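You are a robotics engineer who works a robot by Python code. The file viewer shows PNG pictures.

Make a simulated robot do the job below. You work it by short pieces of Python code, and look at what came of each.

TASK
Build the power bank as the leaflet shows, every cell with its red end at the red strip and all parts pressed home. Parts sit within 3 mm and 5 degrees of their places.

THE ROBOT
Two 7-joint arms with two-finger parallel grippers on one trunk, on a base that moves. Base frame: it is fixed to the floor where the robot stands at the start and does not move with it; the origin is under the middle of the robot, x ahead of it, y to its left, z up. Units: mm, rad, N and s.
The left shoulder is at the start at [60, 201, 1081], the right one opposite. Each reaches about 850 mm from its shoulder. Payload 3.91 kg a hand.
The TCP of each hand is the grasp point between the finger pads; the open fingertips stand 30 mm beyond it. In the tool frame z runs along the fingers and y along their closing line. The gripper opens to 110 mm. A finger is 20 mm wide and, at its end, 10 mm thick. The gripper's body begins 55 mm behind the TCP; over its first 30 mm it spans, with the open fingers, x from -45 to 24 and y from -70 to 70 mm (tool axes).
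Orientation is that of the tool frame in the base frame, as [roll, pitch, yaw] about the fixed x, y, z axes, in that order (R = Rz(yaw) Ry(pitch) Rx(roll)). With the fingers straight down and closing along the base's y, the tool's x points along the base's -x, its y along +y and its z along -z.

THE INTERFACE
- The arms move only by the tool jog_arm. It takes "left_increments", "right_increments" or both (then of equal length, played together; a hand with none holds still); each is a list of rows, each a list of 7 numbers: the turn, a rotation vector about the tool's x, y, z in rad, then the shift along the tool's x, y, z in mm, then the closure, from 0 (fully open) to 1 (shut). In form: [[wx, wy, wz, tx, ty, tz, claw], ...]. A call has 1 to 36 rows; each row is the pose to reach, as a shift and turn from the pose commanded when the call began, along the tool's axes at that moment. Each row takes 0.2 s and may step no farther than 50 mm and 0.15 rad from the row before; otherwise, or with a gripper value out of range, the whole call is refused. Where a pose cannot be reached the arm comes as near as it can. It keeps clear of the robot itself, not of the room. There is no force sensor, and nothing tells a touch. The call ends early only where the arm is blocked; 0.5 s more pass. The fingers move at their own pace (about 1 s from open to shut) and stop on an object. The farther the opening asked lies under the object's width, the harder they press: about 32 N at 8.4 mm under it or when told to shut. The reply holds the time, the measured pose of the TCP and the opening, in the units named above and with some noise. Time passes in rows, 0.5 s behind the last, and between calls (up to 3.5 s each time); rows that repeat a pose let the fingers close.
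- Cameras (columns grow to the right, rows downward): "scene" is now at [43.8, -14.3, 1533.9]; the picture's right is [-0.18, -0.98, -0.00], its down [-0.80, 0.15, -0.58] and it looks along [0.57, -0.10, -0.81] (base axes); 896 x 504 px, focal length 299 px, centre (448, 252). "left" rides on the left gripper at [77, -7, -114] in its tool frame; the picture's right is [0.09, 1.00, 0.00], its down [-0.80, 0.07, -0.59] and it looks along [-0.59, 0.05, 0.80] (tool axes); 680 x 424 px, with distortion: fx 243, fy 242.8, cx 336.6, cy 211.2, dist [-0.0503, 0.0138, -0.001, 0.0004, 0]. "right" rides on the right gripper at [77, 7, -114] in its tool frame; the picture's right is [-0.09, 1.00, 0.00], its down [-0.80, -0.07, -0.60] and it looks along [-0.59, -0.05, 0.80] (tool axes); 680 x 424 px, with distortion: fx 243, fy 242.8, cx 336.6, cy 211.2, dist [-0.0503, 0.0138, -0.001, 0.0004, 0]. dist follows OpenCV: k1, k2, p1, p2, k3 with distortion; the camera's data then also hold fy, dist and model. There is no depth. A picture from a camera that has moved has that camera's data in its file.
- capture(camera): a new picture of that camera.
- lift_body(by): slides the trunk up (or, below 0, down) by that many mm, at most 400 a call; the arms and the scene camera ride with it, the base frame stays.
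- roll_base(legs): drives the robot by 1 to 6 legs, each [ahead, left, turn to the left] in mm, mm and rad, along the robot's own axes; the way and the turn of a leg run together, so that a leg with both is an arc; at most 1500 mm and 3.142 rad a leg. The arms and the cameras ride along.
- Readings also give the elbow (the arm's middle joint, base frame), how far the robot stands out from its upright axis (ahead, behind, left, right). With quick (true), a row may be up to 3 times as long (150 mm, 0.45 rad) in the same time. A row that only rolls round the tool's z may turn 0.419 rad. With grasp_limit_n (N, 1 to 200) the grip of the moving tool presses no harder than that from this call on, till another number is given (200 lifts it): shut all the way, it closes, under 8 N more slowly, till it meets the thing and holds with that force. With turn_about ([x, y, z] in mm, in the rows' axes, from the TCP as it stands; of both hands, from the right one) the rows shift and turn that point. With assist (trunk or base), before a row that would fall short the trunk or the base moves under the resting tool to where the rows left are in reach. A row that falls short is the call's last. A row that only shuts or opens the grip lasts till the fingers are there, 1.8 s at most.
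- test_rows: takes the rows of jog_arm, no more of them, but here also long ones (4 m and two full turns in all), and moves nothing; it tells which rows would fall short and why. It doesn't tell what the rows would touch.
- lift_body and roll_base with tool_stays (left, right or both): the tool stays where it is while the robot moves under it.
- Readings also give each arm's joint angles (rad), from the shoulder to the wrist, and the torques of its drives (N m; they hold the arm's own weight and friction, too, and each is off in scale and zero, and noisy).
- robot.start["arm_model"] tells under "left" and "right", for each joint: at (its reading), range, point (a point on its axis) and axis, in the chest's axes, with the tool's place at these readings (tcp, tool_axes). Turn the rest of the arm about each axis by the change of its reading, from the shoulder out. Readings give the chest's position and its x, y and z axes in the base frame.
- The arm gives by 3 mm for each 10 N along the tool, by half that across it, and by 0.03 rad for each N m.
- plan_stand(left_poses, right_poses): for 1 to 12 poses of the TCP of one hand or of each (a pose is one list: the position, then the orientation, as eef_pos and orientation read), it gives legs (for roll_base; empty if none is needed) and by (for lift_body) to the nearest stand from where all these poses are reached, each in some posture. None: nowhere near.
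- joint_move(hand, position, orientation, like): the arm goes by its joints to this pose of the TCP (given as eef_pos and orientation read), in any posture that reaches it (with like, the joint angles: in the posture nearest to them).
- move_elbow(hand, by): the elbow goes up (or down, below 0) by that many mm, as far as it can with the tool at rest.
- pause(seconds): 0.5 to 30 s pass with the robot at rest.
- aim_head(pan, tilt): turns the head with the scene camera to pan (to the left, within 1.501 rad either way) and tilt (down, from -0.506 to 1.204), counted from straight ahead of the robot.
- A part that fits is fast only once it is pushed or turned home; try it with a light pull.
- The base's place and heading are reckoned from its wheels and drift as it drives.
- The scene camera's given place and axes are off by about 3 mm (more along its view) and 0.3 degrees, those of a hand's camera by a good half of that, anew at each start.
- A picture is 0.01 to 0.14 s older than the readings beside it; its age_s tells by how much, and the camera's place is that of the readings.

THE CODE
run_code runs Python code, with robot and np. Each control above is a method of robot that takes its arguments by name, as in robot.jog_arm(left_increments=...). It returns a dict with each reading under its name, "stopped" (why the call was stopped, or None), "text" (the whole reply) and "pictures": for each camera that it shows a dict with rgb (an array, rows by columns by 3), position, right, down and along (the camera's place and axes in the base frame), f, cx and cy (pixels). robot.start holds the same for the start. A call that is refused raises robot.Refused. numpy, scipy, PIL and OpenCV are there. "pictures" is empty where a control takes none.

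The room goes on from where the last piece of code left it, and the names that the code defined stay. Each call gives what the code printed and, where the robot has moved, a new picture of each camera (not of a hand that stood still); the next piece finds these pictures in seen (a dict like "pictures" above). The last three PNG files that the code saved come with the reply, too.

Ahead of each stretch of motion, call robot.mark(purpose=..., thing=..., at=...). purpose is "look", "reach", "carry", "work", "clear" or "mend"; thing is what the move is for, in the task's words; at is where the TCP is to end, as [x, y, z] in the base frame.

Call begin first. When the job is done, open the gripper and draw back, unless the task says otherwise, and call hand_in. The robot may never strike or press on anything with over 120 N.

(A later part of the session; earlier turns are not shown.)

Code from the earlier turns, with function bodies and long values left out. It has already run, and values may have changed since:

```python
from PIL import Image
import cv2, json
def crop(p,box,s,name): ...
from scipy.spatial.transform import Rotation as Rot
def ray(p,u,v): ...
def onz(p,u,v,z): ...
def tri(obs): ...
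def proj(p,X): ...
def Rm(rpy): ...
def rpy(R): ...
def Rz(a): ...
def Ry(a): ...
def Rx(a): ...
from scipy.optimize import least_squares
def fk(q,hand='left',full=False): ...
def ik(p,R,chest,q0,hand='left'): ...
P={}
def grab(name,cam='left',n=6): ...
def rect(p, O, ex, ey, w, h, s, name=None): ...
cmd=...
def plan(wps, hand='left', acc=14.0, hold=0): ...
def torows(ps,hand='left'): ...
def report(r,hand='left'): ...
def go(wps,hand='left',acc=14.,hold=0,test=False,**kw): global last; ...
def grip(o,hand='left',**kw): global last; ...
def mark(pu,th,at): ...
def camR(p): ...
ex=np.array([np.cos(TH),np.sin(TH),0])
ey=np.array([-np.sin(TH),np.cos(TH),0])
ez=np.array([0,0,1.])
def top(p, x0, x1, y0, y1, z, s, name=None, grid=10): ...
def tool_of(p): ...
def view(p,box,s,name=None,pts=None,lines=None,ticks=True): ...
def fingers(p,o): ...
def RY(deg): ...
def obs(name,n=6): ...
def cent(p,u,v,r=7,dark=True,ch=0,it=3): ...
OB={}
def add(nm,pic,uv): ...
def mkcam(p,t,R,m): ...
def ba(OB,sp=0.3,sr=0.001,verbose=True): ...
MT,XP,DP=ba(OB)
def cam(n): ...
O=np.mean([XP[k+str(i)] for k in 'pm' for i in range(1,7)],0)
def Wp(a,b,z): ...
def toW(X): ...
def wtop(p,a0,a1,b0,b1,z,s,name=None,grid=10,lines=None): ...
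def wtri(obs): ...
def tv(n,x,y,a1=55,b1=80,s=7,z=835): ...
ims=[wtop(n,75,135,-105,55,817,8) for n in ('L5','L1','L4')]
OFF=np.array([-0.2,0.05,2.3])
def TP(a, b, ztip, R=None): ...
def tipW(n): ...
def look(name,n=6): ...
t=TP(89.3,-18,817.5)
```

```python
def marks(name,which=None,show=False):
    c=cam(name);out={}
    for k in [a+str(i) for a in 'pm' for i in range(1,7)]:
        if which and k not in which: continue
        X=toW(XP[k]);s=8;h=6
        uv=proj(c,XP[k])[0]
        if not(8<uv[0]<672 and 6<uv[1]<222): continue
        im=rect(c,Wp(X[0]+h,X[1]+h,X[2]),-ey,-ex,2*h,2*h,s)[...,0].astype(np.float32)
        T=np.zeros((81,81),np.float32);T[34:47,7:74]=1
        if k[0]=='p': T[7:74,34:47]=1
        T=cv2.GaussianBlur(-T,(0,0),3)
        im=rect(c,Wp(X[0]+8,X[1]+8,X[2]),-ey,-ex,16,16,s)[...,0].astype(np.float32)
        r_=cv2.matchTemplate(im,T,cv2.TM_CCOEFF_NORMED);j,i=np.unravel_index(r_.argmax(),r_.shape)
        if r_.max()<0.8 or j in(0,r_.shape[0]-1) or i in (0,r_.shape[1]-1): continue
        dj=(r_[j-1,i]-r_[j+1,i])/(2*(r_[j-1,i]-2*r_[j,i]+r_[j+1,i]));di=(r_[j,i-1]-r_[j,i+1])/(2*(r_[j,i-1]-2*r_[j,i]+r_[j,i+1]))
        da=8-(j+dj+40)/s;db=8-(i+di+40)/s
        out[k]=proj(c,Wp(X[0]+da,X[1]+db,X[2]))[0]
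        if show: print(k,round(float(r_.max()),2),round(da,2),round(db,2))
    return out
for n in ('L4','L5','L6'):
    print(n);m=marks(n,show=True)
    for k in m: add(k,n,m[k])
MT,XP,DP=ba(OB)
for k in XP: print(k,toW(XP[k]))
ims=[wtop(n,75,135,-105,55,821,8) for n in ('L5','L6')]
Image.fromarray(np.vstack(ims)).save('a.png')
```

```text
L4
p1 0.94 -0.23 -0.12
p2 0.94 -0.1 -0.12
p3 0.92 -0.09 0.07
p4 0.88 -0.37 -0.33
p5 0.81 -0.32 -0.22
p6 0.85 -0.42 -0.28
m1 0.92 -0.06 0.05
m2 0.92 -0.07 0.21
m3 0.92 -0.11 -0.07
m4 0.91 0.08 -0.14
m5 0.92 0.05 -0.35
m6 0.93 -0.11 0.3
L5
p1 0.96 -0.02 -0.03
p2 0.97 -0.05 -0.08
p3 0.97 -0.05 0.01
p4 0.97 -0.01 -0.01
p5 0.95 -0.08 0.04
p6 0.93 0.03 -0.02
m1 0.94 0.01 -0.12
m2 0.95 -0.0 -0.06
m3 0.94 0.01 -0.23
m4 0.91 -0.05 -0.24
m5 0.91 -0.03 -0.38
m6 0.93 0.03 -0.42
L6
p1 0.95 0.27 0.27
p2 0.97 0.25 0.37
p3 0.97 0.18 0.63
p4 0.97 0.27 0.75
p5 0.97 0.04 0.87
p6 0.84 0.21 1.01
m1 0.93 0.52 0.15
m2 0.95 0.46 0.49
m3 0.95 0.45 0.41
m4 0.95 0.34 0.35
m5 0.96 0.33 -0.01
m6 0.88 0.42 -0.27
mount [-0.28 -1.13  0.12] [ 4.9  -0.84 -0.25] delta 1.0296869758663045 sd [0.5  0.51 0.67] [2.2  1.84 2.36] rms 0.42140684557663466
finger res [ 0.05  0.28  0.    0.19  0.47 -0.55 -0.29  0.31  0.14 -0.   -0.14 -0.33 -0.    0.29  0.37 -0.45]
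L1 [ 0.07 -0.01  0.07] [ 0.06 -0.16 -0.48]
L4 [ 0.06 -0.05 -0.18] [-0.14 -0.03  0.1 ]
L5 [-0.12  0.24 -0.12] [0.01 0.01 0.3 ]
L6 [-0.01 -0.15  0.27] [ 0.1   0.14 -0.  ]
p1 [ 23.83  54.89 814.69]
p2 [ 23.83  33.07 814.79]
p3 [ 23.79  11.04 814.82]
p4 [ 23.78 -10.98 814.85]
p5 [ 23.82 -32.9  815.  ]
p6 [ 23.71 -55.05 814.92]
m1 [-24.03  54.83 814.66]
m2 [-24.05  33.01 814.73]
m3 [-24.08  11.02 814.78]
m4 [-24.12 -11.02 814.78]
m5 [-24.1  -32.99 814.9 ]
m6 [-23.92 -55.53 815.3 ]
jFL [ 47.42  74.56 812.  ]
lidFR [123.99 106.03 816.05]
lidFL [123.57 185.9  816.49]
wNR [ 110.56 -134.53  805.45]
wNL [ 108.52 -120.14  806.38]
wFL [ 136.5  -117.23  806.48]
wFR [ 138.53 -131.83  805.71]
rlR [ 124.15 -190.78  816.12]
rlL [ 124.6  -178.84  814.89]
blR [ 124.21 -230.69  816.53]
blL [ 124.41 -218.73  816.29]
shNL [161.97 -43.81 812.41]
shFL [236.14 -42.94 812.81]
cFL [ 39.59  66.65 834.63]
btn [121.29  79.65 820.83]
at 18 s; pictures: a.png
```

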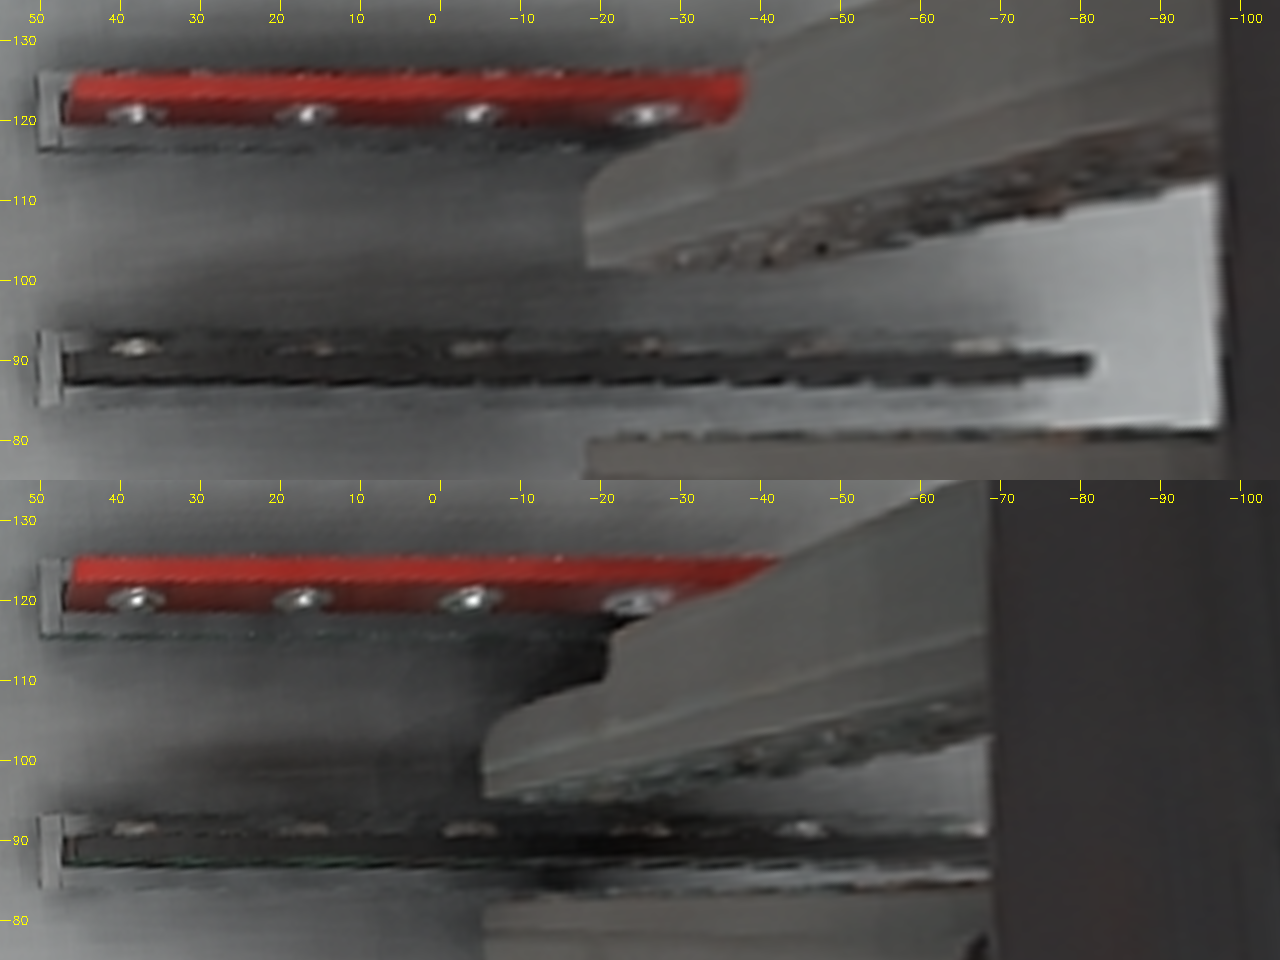

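```python
grip(0.5,grasp_limit_n=15)
look('L7')
mark('carry','black strip',TP(-35,-1.5,850))
go([dict(p=cmd['left'][0]+[0,0,14],v=12)],acc=8)
look('L8')
ims=[view(cam(n),(290,30,420,230),5) for n in ('L7','L8')]
Image.fromarray(np.hstack(ims)).save('a.png')
```

```text
t 19.4 stop None tcp [ 582.4 -193.2  846.5] err [-0.32  1.16  1.3 ] rot err(mrad) [1.15 2.53 0.55] open 2.6
  q [-0.552, 0.92, -0.089, 1.916, -0.483, 0.529, -0.688] tau [-4.23, -11.32, 1.16, -0.66, 0.1, 0.52, -0.05]
L7 cam-derived tcp [ 583.51 -193.52  847.18] vs cmd [0.79 0.84 1.98] [ 1.42  2.52 -0.33]
   tip (a,b,z) [ 90.16 -17.11 817.18]
t 20.5 stop None tcp [ 581.8 -192.7  861.6] err [-0.92  1.66  2.4 ] rot err(mrad) [3.15 2.41 0.55] open 2.5
  q [-0.555, 0.883, -0.077, 1.918, -0.473, 0.567, -0.695] tau [-3.85, -11.22, 1.6, -2.01, 0.07, 0.1, -0.12]
L8 cam-derived tcp [ 583.03 -193.88  862.03] vs cmd [0.31 0.48 2.83] [3.5  2.05 0.55]
   tip (a,b,z) [ 89.72 -17.44 832.03]
at 20 s; pictures: scene, left, a.png
```

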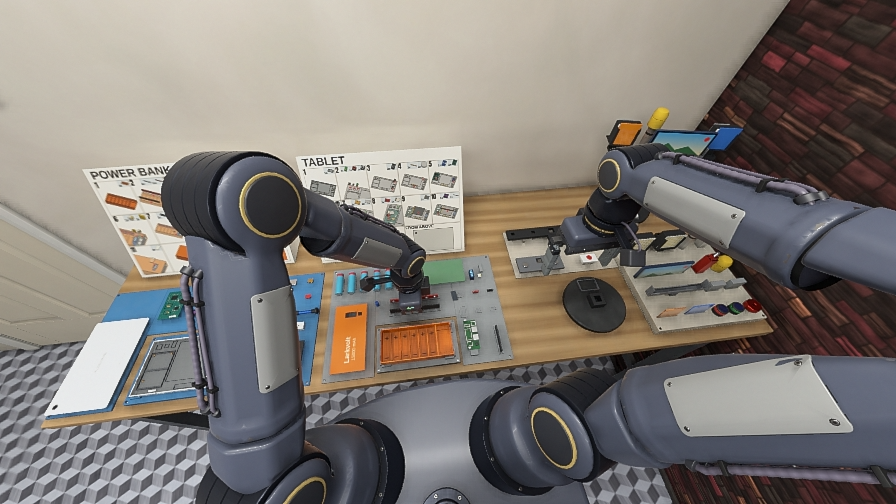

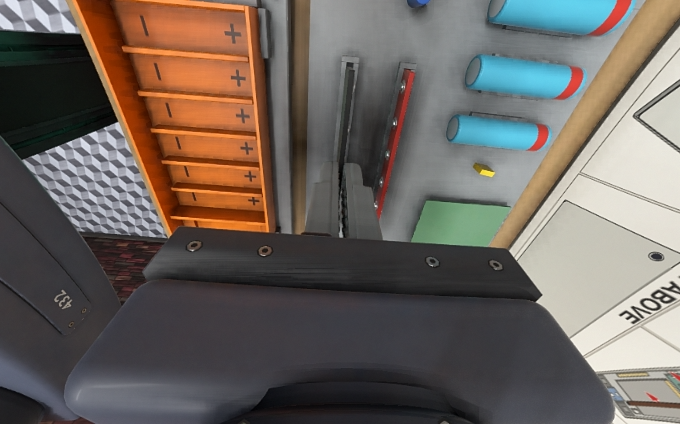

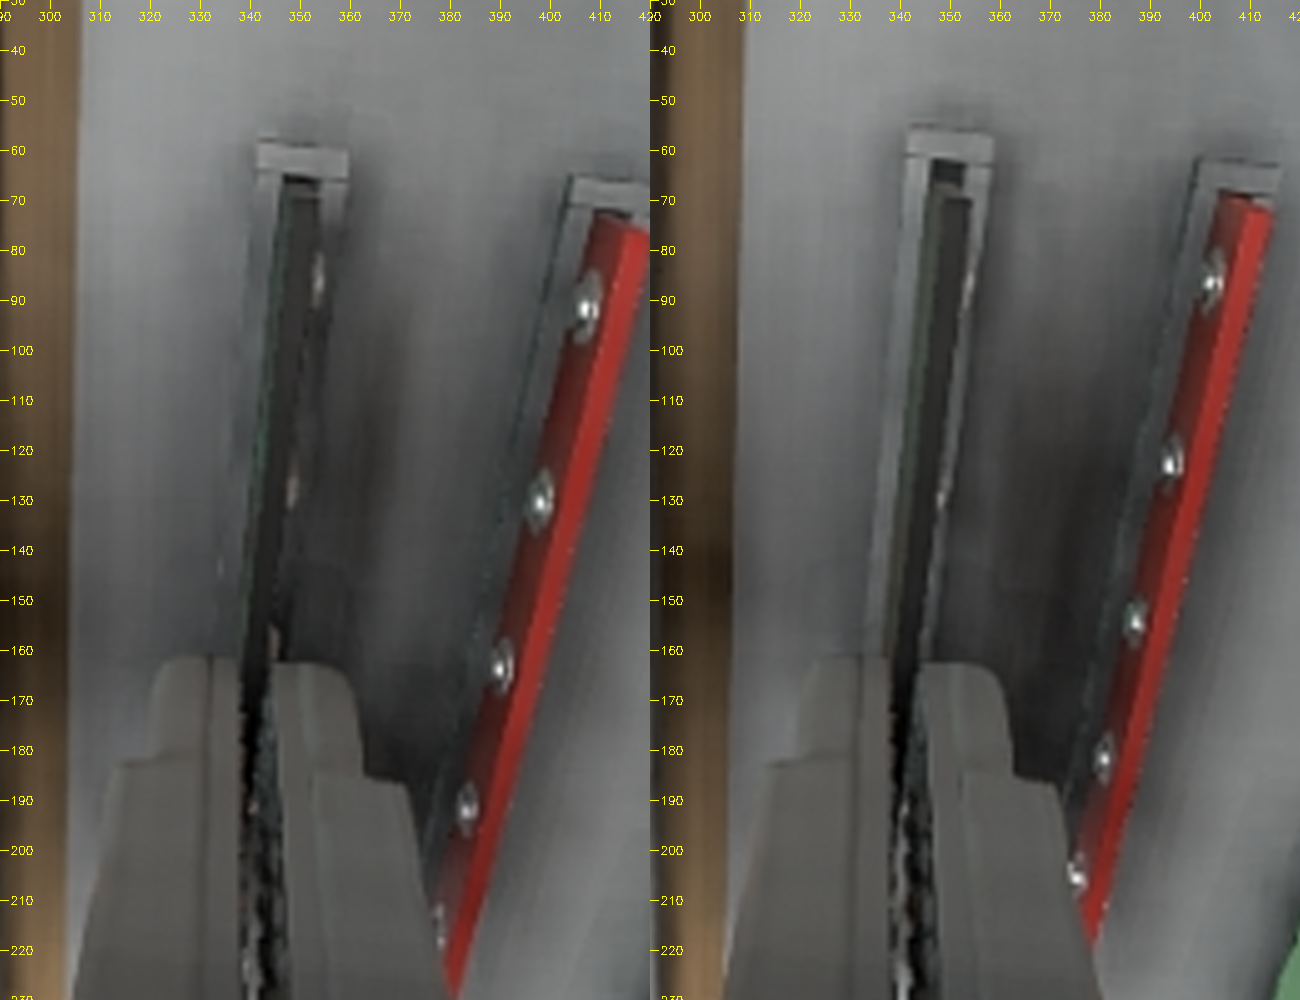

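```python
def hcam(n): return mkcam(P[n],np.zeros(3),np.eye(3),MT)
def htop(n,x0,x1,y0,y1,z,s,name=None,grid=5):
    im=rect(hcam(n),(x1,y0,z),(0,1,0),(-1,0,0),y1-y0,x1-x0,s).copy()
    for x in range(int(np.ceil(x0/grid))*grid,int(x1)+1,grid):
        v=int(round((x1-x)*s));cv2.line(im,(0,v),(10,v),(255,255,0),1);cv2.putText(im,str(x),(12,v+4),0,.4,(255,255,0),1)
    for y in range(int(np.ceil(y0/grid))*grid,int(y1)+1,grid):
        u=int(round((y-y0)*s));cv2.line(im,(u,0),(u,10),(255,255,0),1);cv2.putText(im,str(y),(u-12,22),0,.4,(255,255,0),1)
    if name: Image.fromarray(im).save(name)
    return im
go([dict(p=TP(89.3,-18,858),v=20,b=15),dict(p=TP(-34,-1.5,858),b=6,v=40),dict(p=TP(-34,-1.5,850),v=10)])
look('L9')
ims=[htop(n,-5,80,-15,15,26.5,12) for n in ('L6','L8','L9')]
Image.fromarray(np.hstack(ims)).save('a.png')
wtop('L9',-55,-10,-80,80,834.6,8,'b.png');
m=marks('L9',show=True)
```

```text
t 22.6 stop None tcp [ 460.3 -169.6  879.6] err [-0.31  0.98  1.9 ] rot err(mrad) [3.15 2.41 0.55] open 2.5
  q [-0.791, 0.714, -0.134, 2.325, -0.515, 0.377, -0.442] tau [-1.98, -7.53, 0.51, -1.62, -0.02, 0.1, -0.11]
L9 cam-derived tcp [ 459.23 -170.46  879.94] vs cmd [-1.39  0.11  2.24] [1.89 4.59 0.39]
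   tip (a,b,z) [-35.33  -1.46 849.94]
p1 0.94 -1.07 0.01
p2 0.96 -1.16 0.07
p3 0.95 -1.14 0.07
p4 0.92 -1.14 0.19
p5 0.91 -1.27 0.2
p6 0.84 -1.26 -0.01
m1 0.84 -1.03 -0.13
at 23 s; pictures: scene, left, a.png, b.png
```

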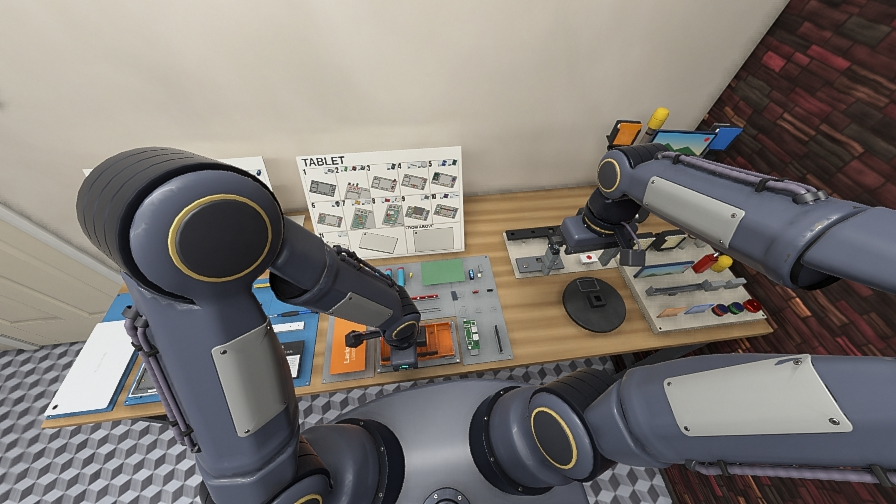

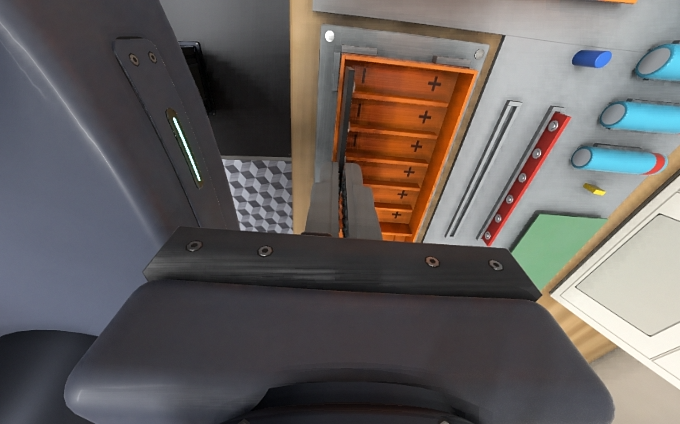

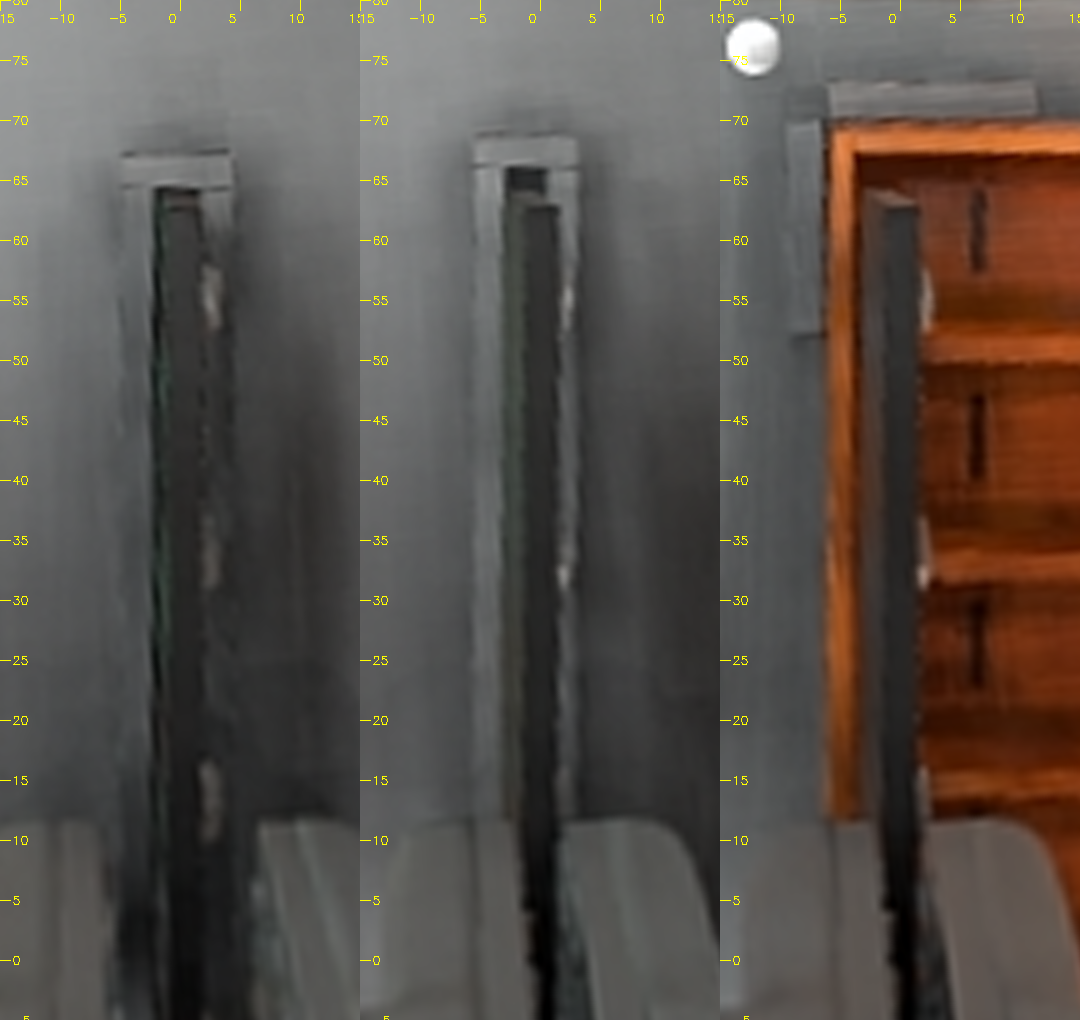

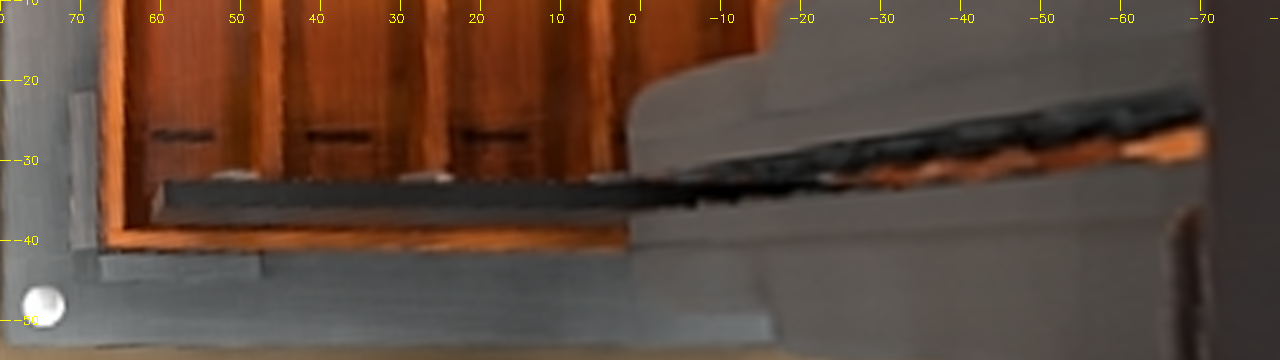

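```python
def resect(name,extra=None,sp=0.8,sr=0.002,which=None):
    DP.pop(name,None)
    ob=[(XP[k],uv) for k,uv in marks(name,which).items()]+(extra or [])
    t,R=tool_of(P[name])
    if ob:
        X=np.array([o[0] for o in ob]);U=np.array([o[1] for o in ob])
        def f(d): return np.r_[d[:3]/sp,d[3:]/sr,((proj(mkcam(P[name],t+d[:3],Rot.from_rotvec(d[3:]).as_matrix()@R,MT),X)-U)/0.3).ravel()]
        s=least_squares(f,np.zeros(6),loss='soft_l1',x_scale=[1,1,1,.003,.003,.003]);DP[name]=s.x
        print('   resect n=%d'%len(ob),s.x[:3],s.x[3:]*1000,'rms px',round(float(np.sqrt(np.mean(s.fun[6:]**2))*.3),2),'tip',tipW(name))
def pose(n):
    t,R=tool_of(P[n])
    if n in DP: d=DP[n];t=t+d[:3];R=Rot.from_rotvec(d[3:]).as_matrix()@R
    return t,R
def tipW(n):
    t,R=pose(n);return toW(t+30*R[:,2])
def inW(n,X):
    t,R=pose(n);return toW(t+np.array(X,float)@R.T)
def rel(da=0,db=0,dz=0): return cmd['left'][0]+da*ex+db*ey+dz*ez
resect('L9');resect('L7');resect('L8')
print(inW('L9',[(63,-1.3,42.5),(-64.5,-1.3,42.5)]))
go([dict(p=rel(0,2.0,-4.5),v=4)])
look('L10');resect('L10')
print(inW('L10',[(63,-1.3,42.5),(-64.5,-1.3,42.5)]))
wtop('L10',-50,-20,-10,80,834.6,15,'b.png',5);
```

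```text
resect n=7 [ 1.01 -0.01  0.27] [-0.11 -0.42  0.23] rms px 0.1 tip [-34.31  -1.42 850.22]
   resect n=12 [-0.7  -0.44 -0.07] [ 0.21 -0.28  0.26] rms px 0.14 tip [ 89.5  -17.59 817.11]
   resect n=12 [-0.34 -0.56 -0.77] [-0.41 -0.47  0.5 ] rms px 0.07 tip [ 89.43 -18.03 831.25]
[[-35.7   61.6  837.82]
 [-35.62 -65.9  837.63]]
t 23.4 stop None tcp [ 459.  -167.3  874.3] err [-1.73  1.28  1.1 ] rot err(mrad) [3.15 2.41 0.55] open 2.5
  q [-0.791, 0.731, -0.145, 2.327, -0.524, 0.358, -0.438] tau [-3.01, -8.08, 0.42, -1.14, -0.01, -0.02, -0.06]
L10 cam-derived tcp [ 460.44 -168.3   875.  ] vs cmd [-0.29  0.28  1.8 ] [2.46 2.97 0.8 ]
   tip (a,b,z) [-34.19   0.79 845.  ]
   resect n=7 [ 0.06 -0.5   0.45] [-0.36 -0.26 -0.28] rms px 0.14 tip [-34.1    0.29 845.46]
[[-35.47  63.31 833.08]
 [-35.4  -64.19 832.84]]
at 23 s; pictures: scene, left, b.png
```

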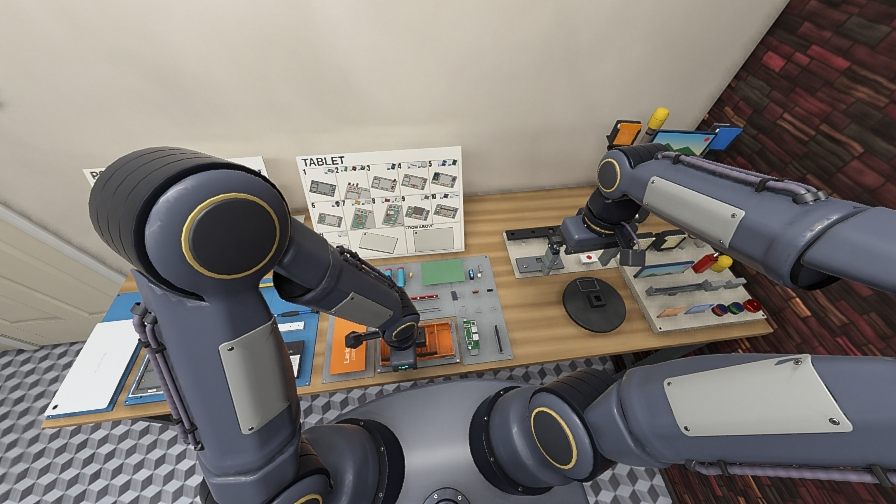

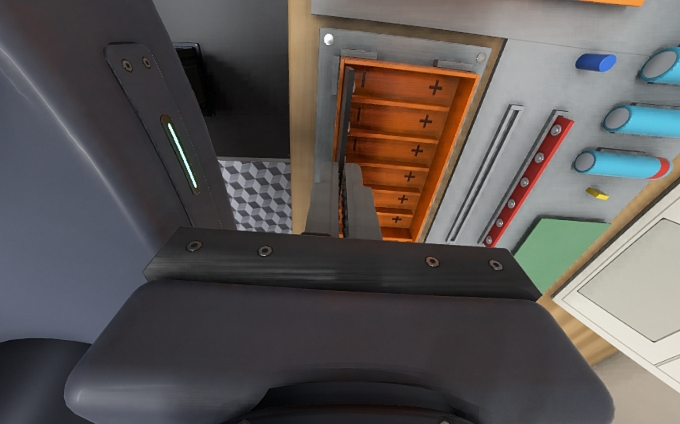

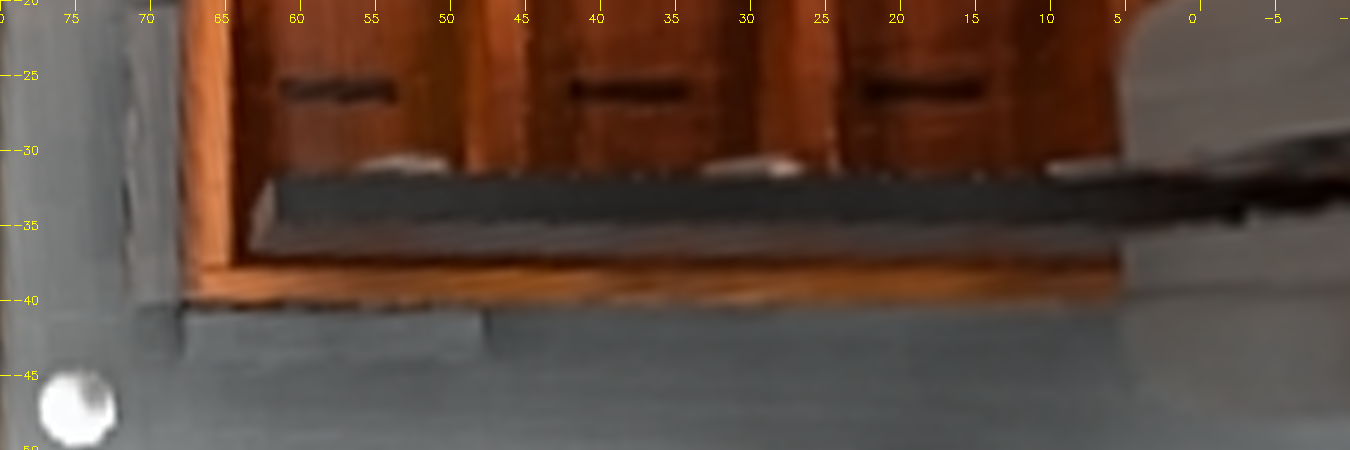

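```python
go([dict(p=rel(-1.1,0.65,-1.0),v=3,b=0.5),dict(p=rel(-1.15,0.65,-10.5),v=4)])
look('L11');resect('L11')
ims=[wtop('L11',-50,-20,-10,80,834.6,15,None,5),np.rot90(htop('L11',-10,80,-15,15,26.5,15))]
Image.fromarray(np.vstack(ims)).save('a.png')
```

```text
t 24.4 stop None tcp [ 459.3 -166.   864.2] err [-0.32  1.86  1.5 ] rot err(mrad) [3.15 2.41 0.55] open 2.5
  q [-0.796, 0.768, -0.168, 2.33, -0.539, 0.311, -0.428] tau [-2.35, -8.11, 0.35, -0.56, -0.04, 0.0, -0.09]
L11 cam-derived tcp [ 459.47 -166.74  865.6 ] vs cmd [-0.15  1.13  2.9 ] [1.23 4.29 1.82]
   tip (a,b,z) [-35.29   2.26 835.6 ]
   resect n=6 [ 0.65 -0.45  0.07] [-0.19 -0.26 -0.15] rms px 0.1 tip [-34.61   1.84 835.67]
at 24 s; pictures: scene, left, a.png
```

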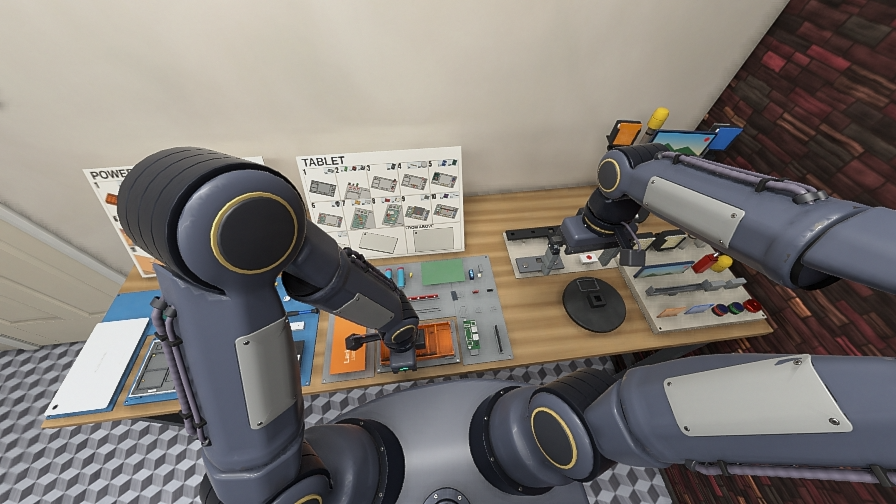

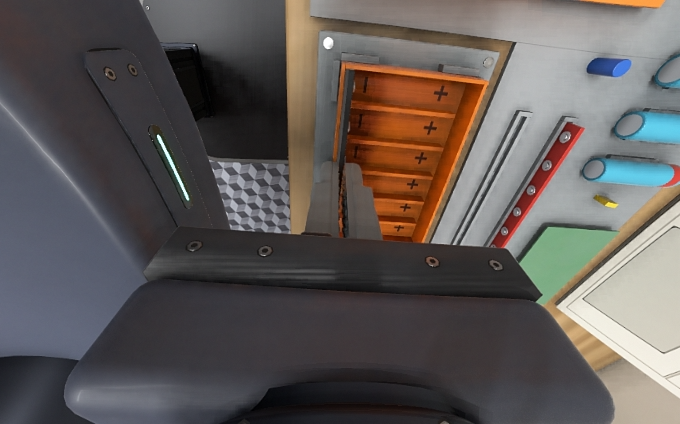

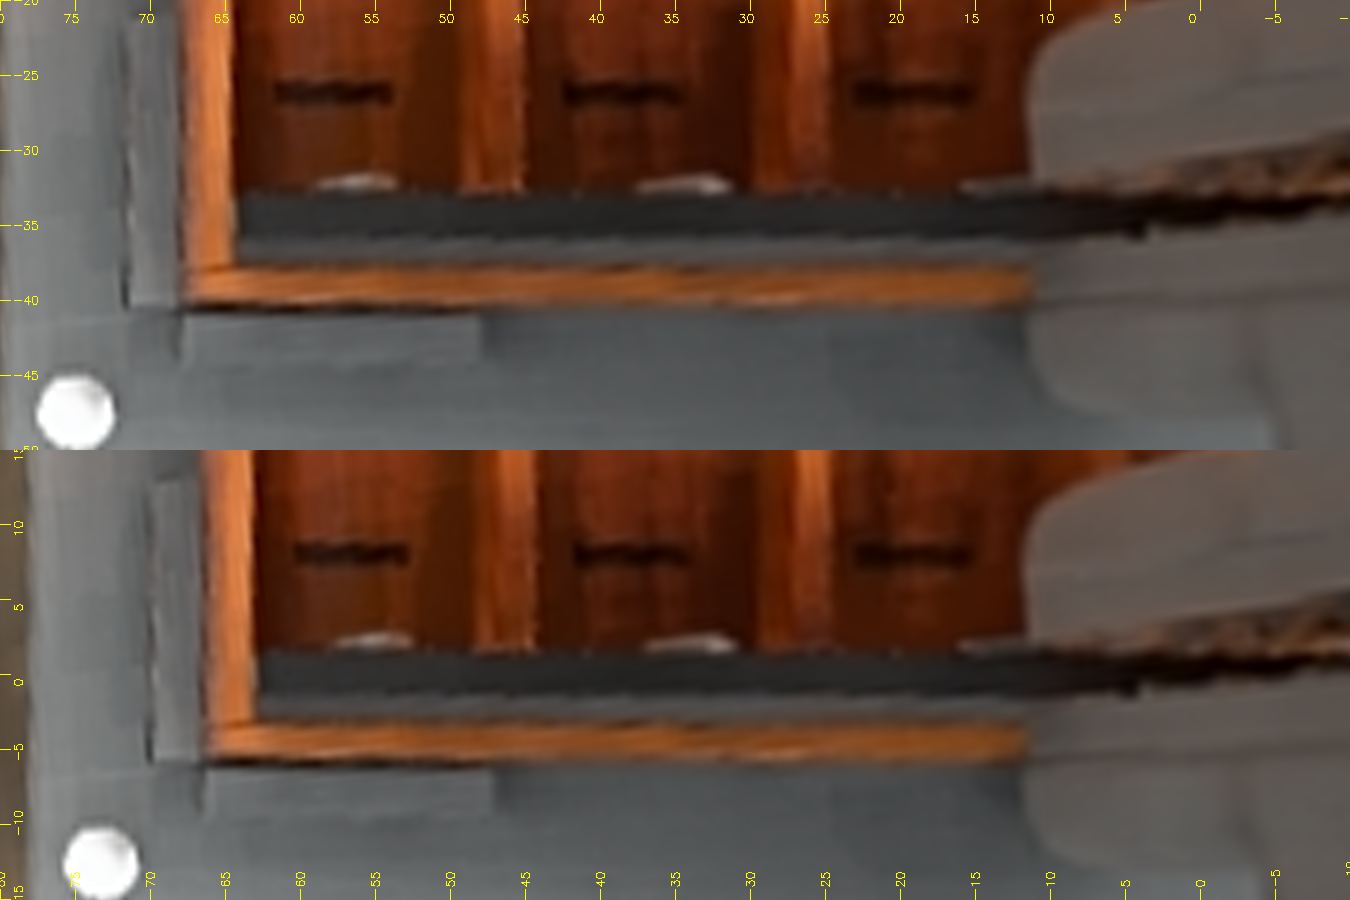

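```python
go([dict(p=rel(-1.2,-0.4,-0.5),v=3)])
look('L12');resect('L12')
ims=[wtop('L12',-50,-20,-10,80,834.6,15,None,5),np.rot90(htop('L12',-10,80,-15,15,26.5,15))]
Image.fromarray(np.vstack(ims)).save('a.png')
```

```text
t 24.9 stop None tcp [ 458.6 -167.3  864.1] err [0.2  0.89 1.9 ] rot err(mrad) [3.15 2.41 0.55] open 2.5
  q [-0.803, 0.77, -0.168, 2.33, -0.538, 0.311, -0.422] tau [-2.94, -7.1, 0.66, -1.05, 0.05, -0.04, -0.03]
L12 cam-derived tcp [ 459.02 -167.51  864.62] vs cmd [0.62 0.68 2.42] [2.32 2.05 0.38]
   tip (a,b,z) [-35.64   1.49 834.62]
   resect n=6 [ 0.51 -0.2   0.82] [-0.36 -0.44  0.12] rms px 0.11 tip [-35.1    1.31 835.44]
at 25 s; pictures: scene, a.png
```

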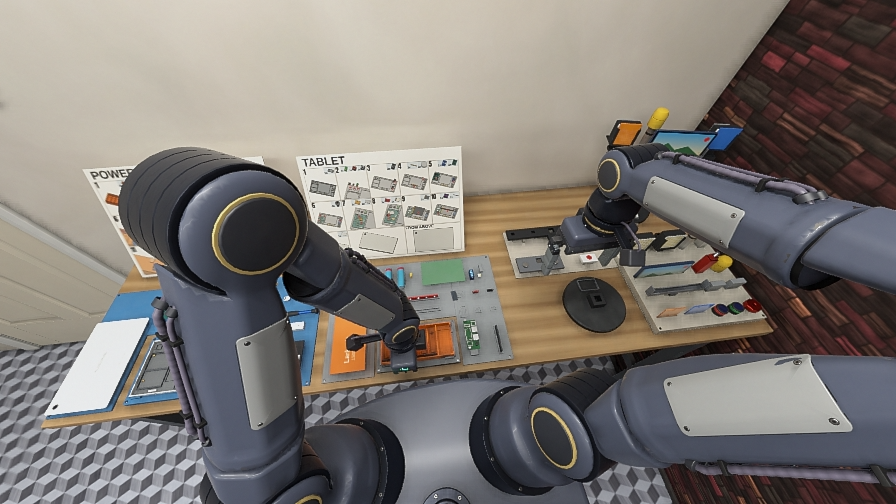

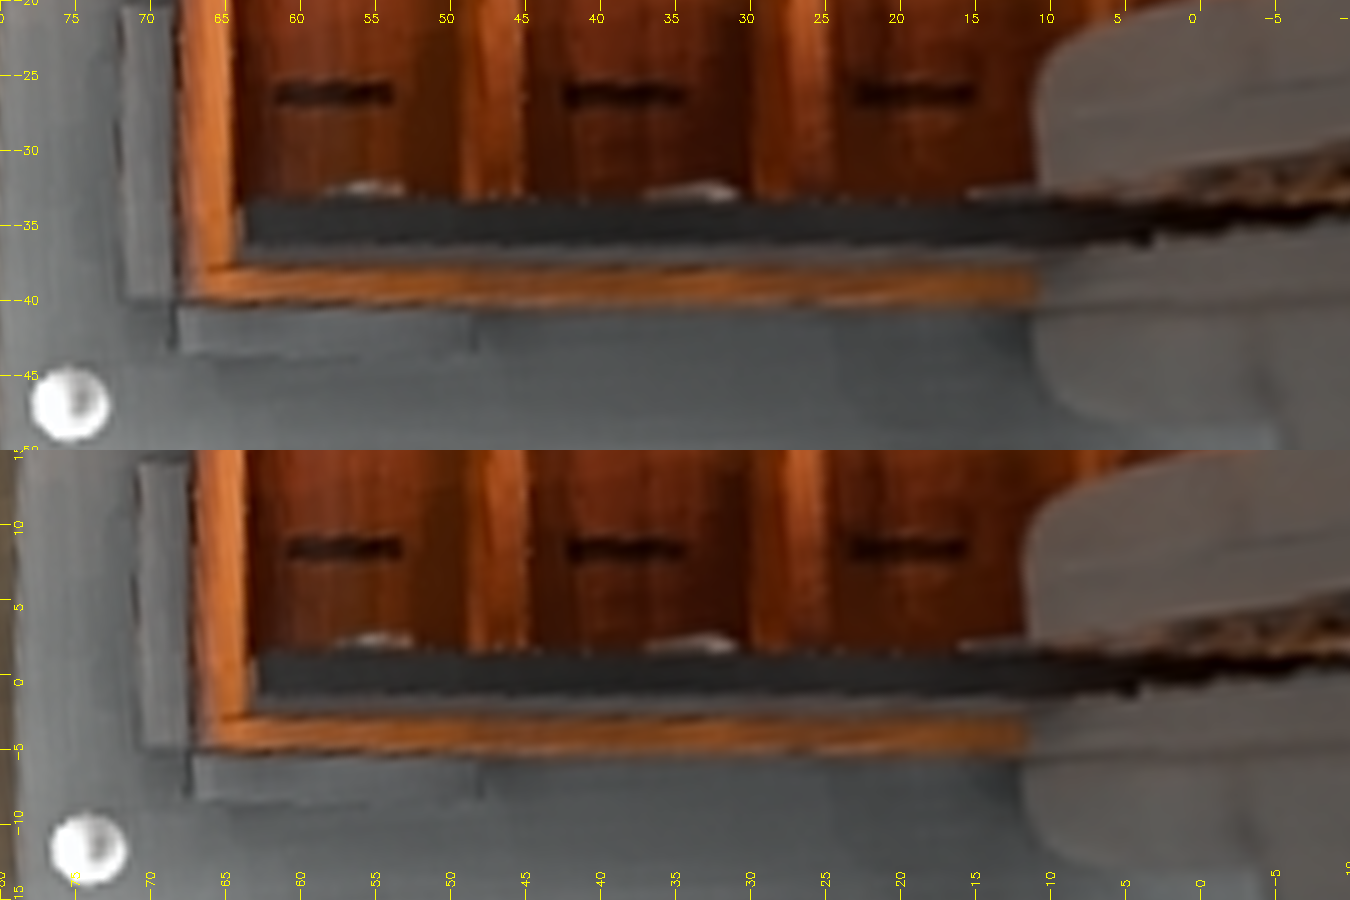

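```python
grip(6.5)
look('L13');resect('L13')
ims=[wtop('L13',-50,-20,-70,80,830.8,9,None,5),wtop('L12',-50,-20,-70,80,830.8,9,None,5)]
Image.fromarray(np.vstack(ims)).save('a.png')
view(cam('L13'),(310,50,400,240),6,'b.png');
```

```text
t 25.6 stop None tcp [ 458.7 -167.1  864. ] err [0.3  1.09 1.8 ] rot err(mrad) [3.15 2.41 0.55] open 7.1
  q [-0.799, 0.77, -0.166, 2.33, -0.538, 0.312, -0.424] tau [-2.24, -7.52, 0.36, -0.57, -0.01, 0.11, -0.1]
L13 cam-derived tcp [ 459.2  -167.41  864.61] vs cmd [0.8  0.78 2.41] [2.37 3.13 0.48]
   tip (a,b,z) [-35.49   1.61 834.61]
   resect n=5 [ 0.52 -0.39  0.59] [-0.34 -0.3   0.41] rms px 0.08 tip [-34.94   1.24 835.2 ]
at 26 s; pictures: scene, left, a.png, b.png
```

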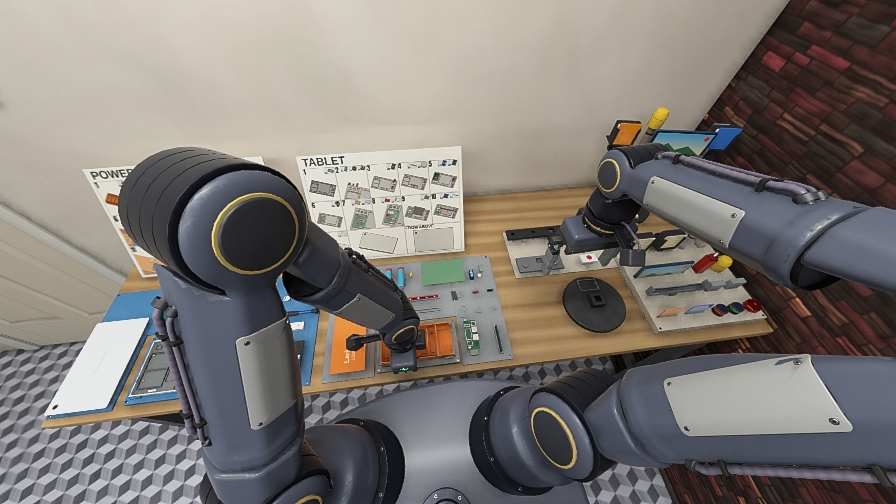

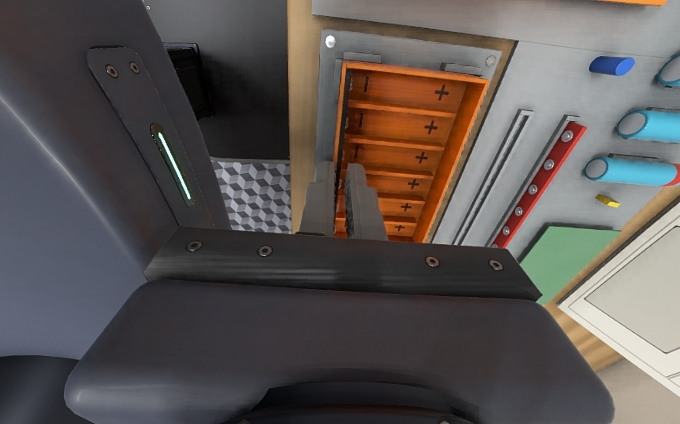

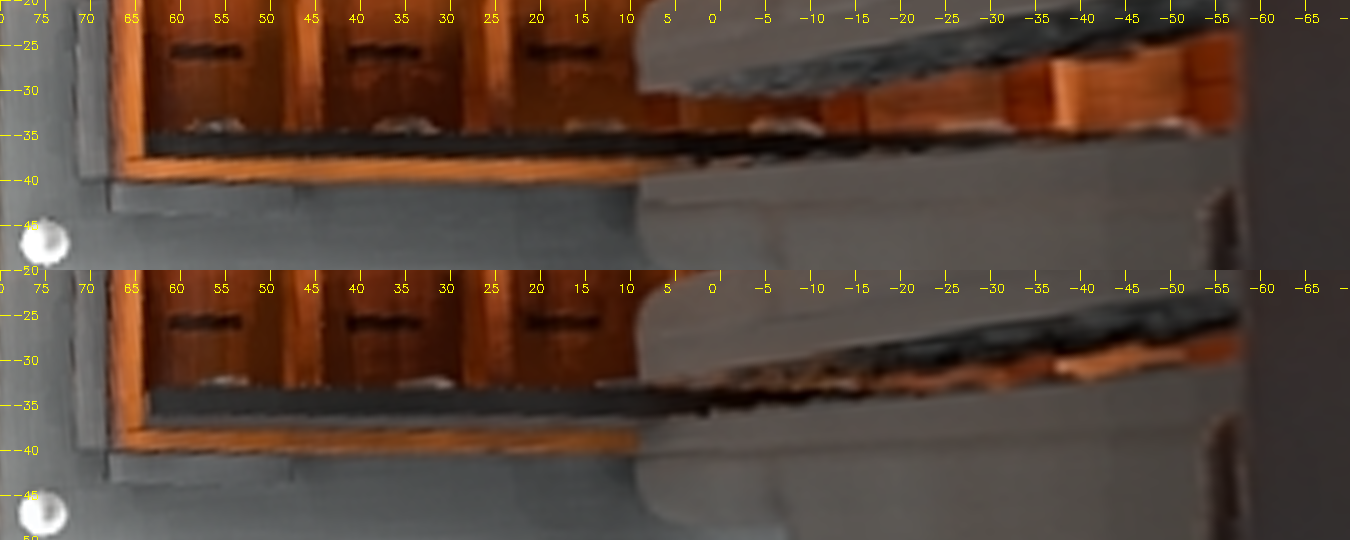

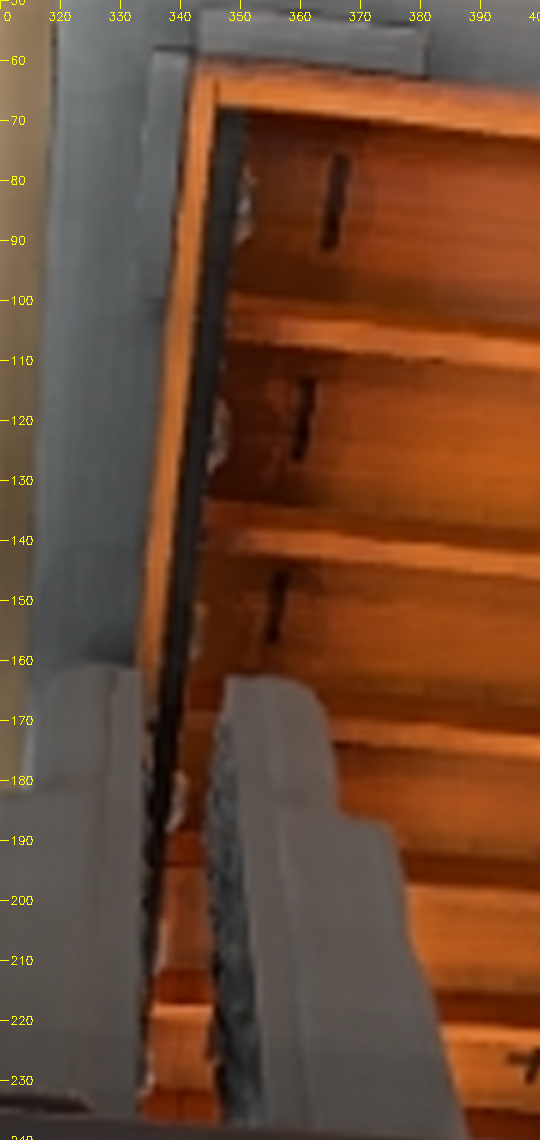

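```python
t=TP(-40.3,0.5,826.5)
mark('work','black strip',t)
go([dict(p=TP(-40.3,0.5,837),o=7,v=6,b=1),dict(p=t,v=4)],hold=1)
look('L14');resect('L14')
ims=[wtop('L14',-50,-20,-70,80,830.8,9,None,5),wtop('L13',-50,-20,-70,80,830.8,9,None,5)]
Image.fromarray(np.vstack(ims)).save('a.png')
```

```text
t 26.7 stop None tcp [ 454.9 -166.6  859.3] err [0.46 1.61 5.1 ] rot err(mrad) [ 4.96 -0.88  3.54] open 7.2
  q [-0.826, 0.792, -0.183, 2.342, -0.543, 0.279, -0.401] tau [-2.2, -5.33, 0.48, 0.07, 0.04, -0.54, -0.04]
L14 cam-derived tcp [ 453.6  -167.61  859.45] vs cmd [-0.84  0.6   5.25] [3.22 1.79 1.12]
   tip (a,b,z) [-41.03   1.1  829.45]
   resect n=5 [ 1.1  -0.23  0.76] [-0.24 -0.4   0.32] rms px 0.07 tip [-39.9    0.93 830.2 ]
at 27 s; pictures: scene, left, a.png
```

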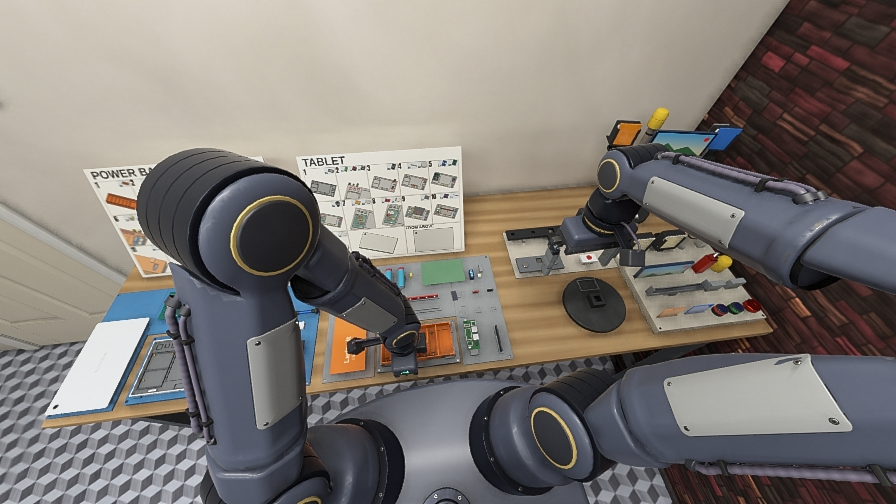

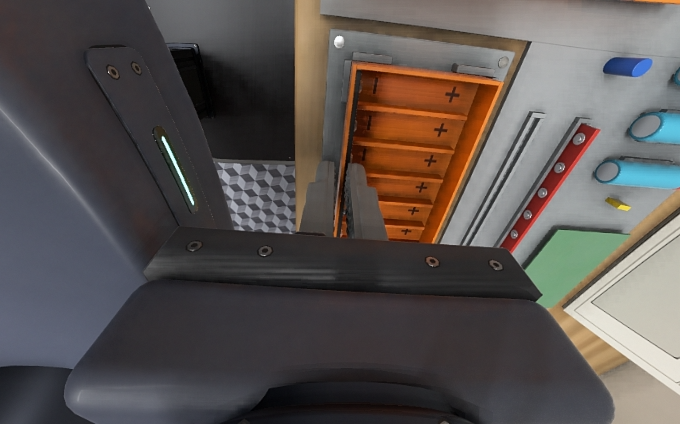

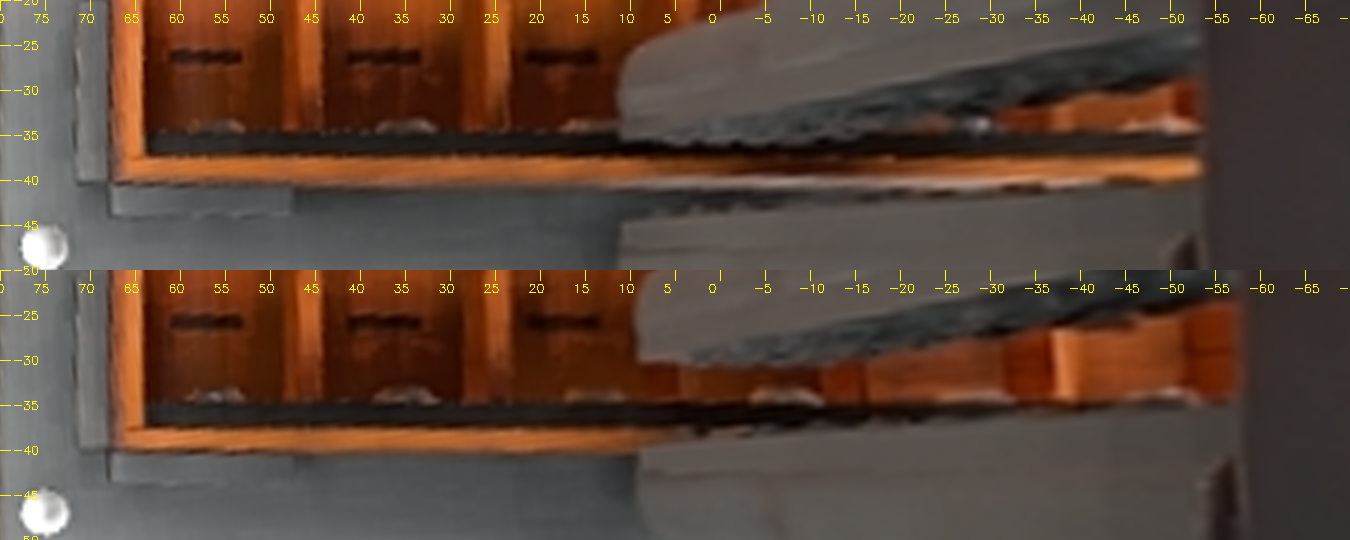

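```python
go([dict(p=TP(-40.6,0.5,823.0),v=3)],hold=1)
look('L15');resect('L15')
ims=[wtop('L15',-50,-20,-70,80,830.8,9,None,5),wtop('L14',-50,-20,-70,80,830.8,9,None,5)]
Image.fromarray(np.vstack(ims)).save('a.png')
```

```text
t 27.4 stop None tcp [ 454.8 -166.7  859.1] err [0.66 1.49 8.4 ] rot err(mrad) [ 4.84 -2.88  3.54] open 7.2
  q [-0.831, 0.794, -0.187, 2.342, -0.545, 0.276, -0.398] tau [-1.98, -3.09, 0.55, 0.46, 0.12, -0.75, -0.04]
L15 cam-derived tcp [ 454.49 -168.37  860.5 ] vs cmd [ 0.35 -0.18  9.8 ] [ 2.68 -2.3   1.42]
   tip (a,b,z) [-39.97   0.39 830.5 ]
   resect n=5 [ 0.05  0.55 -0.38] [0.1  0.13 0.56] rms px 0.07 tip [-39.96   0.94 830.12]
at 27 s; pictures: scene, a.png
```

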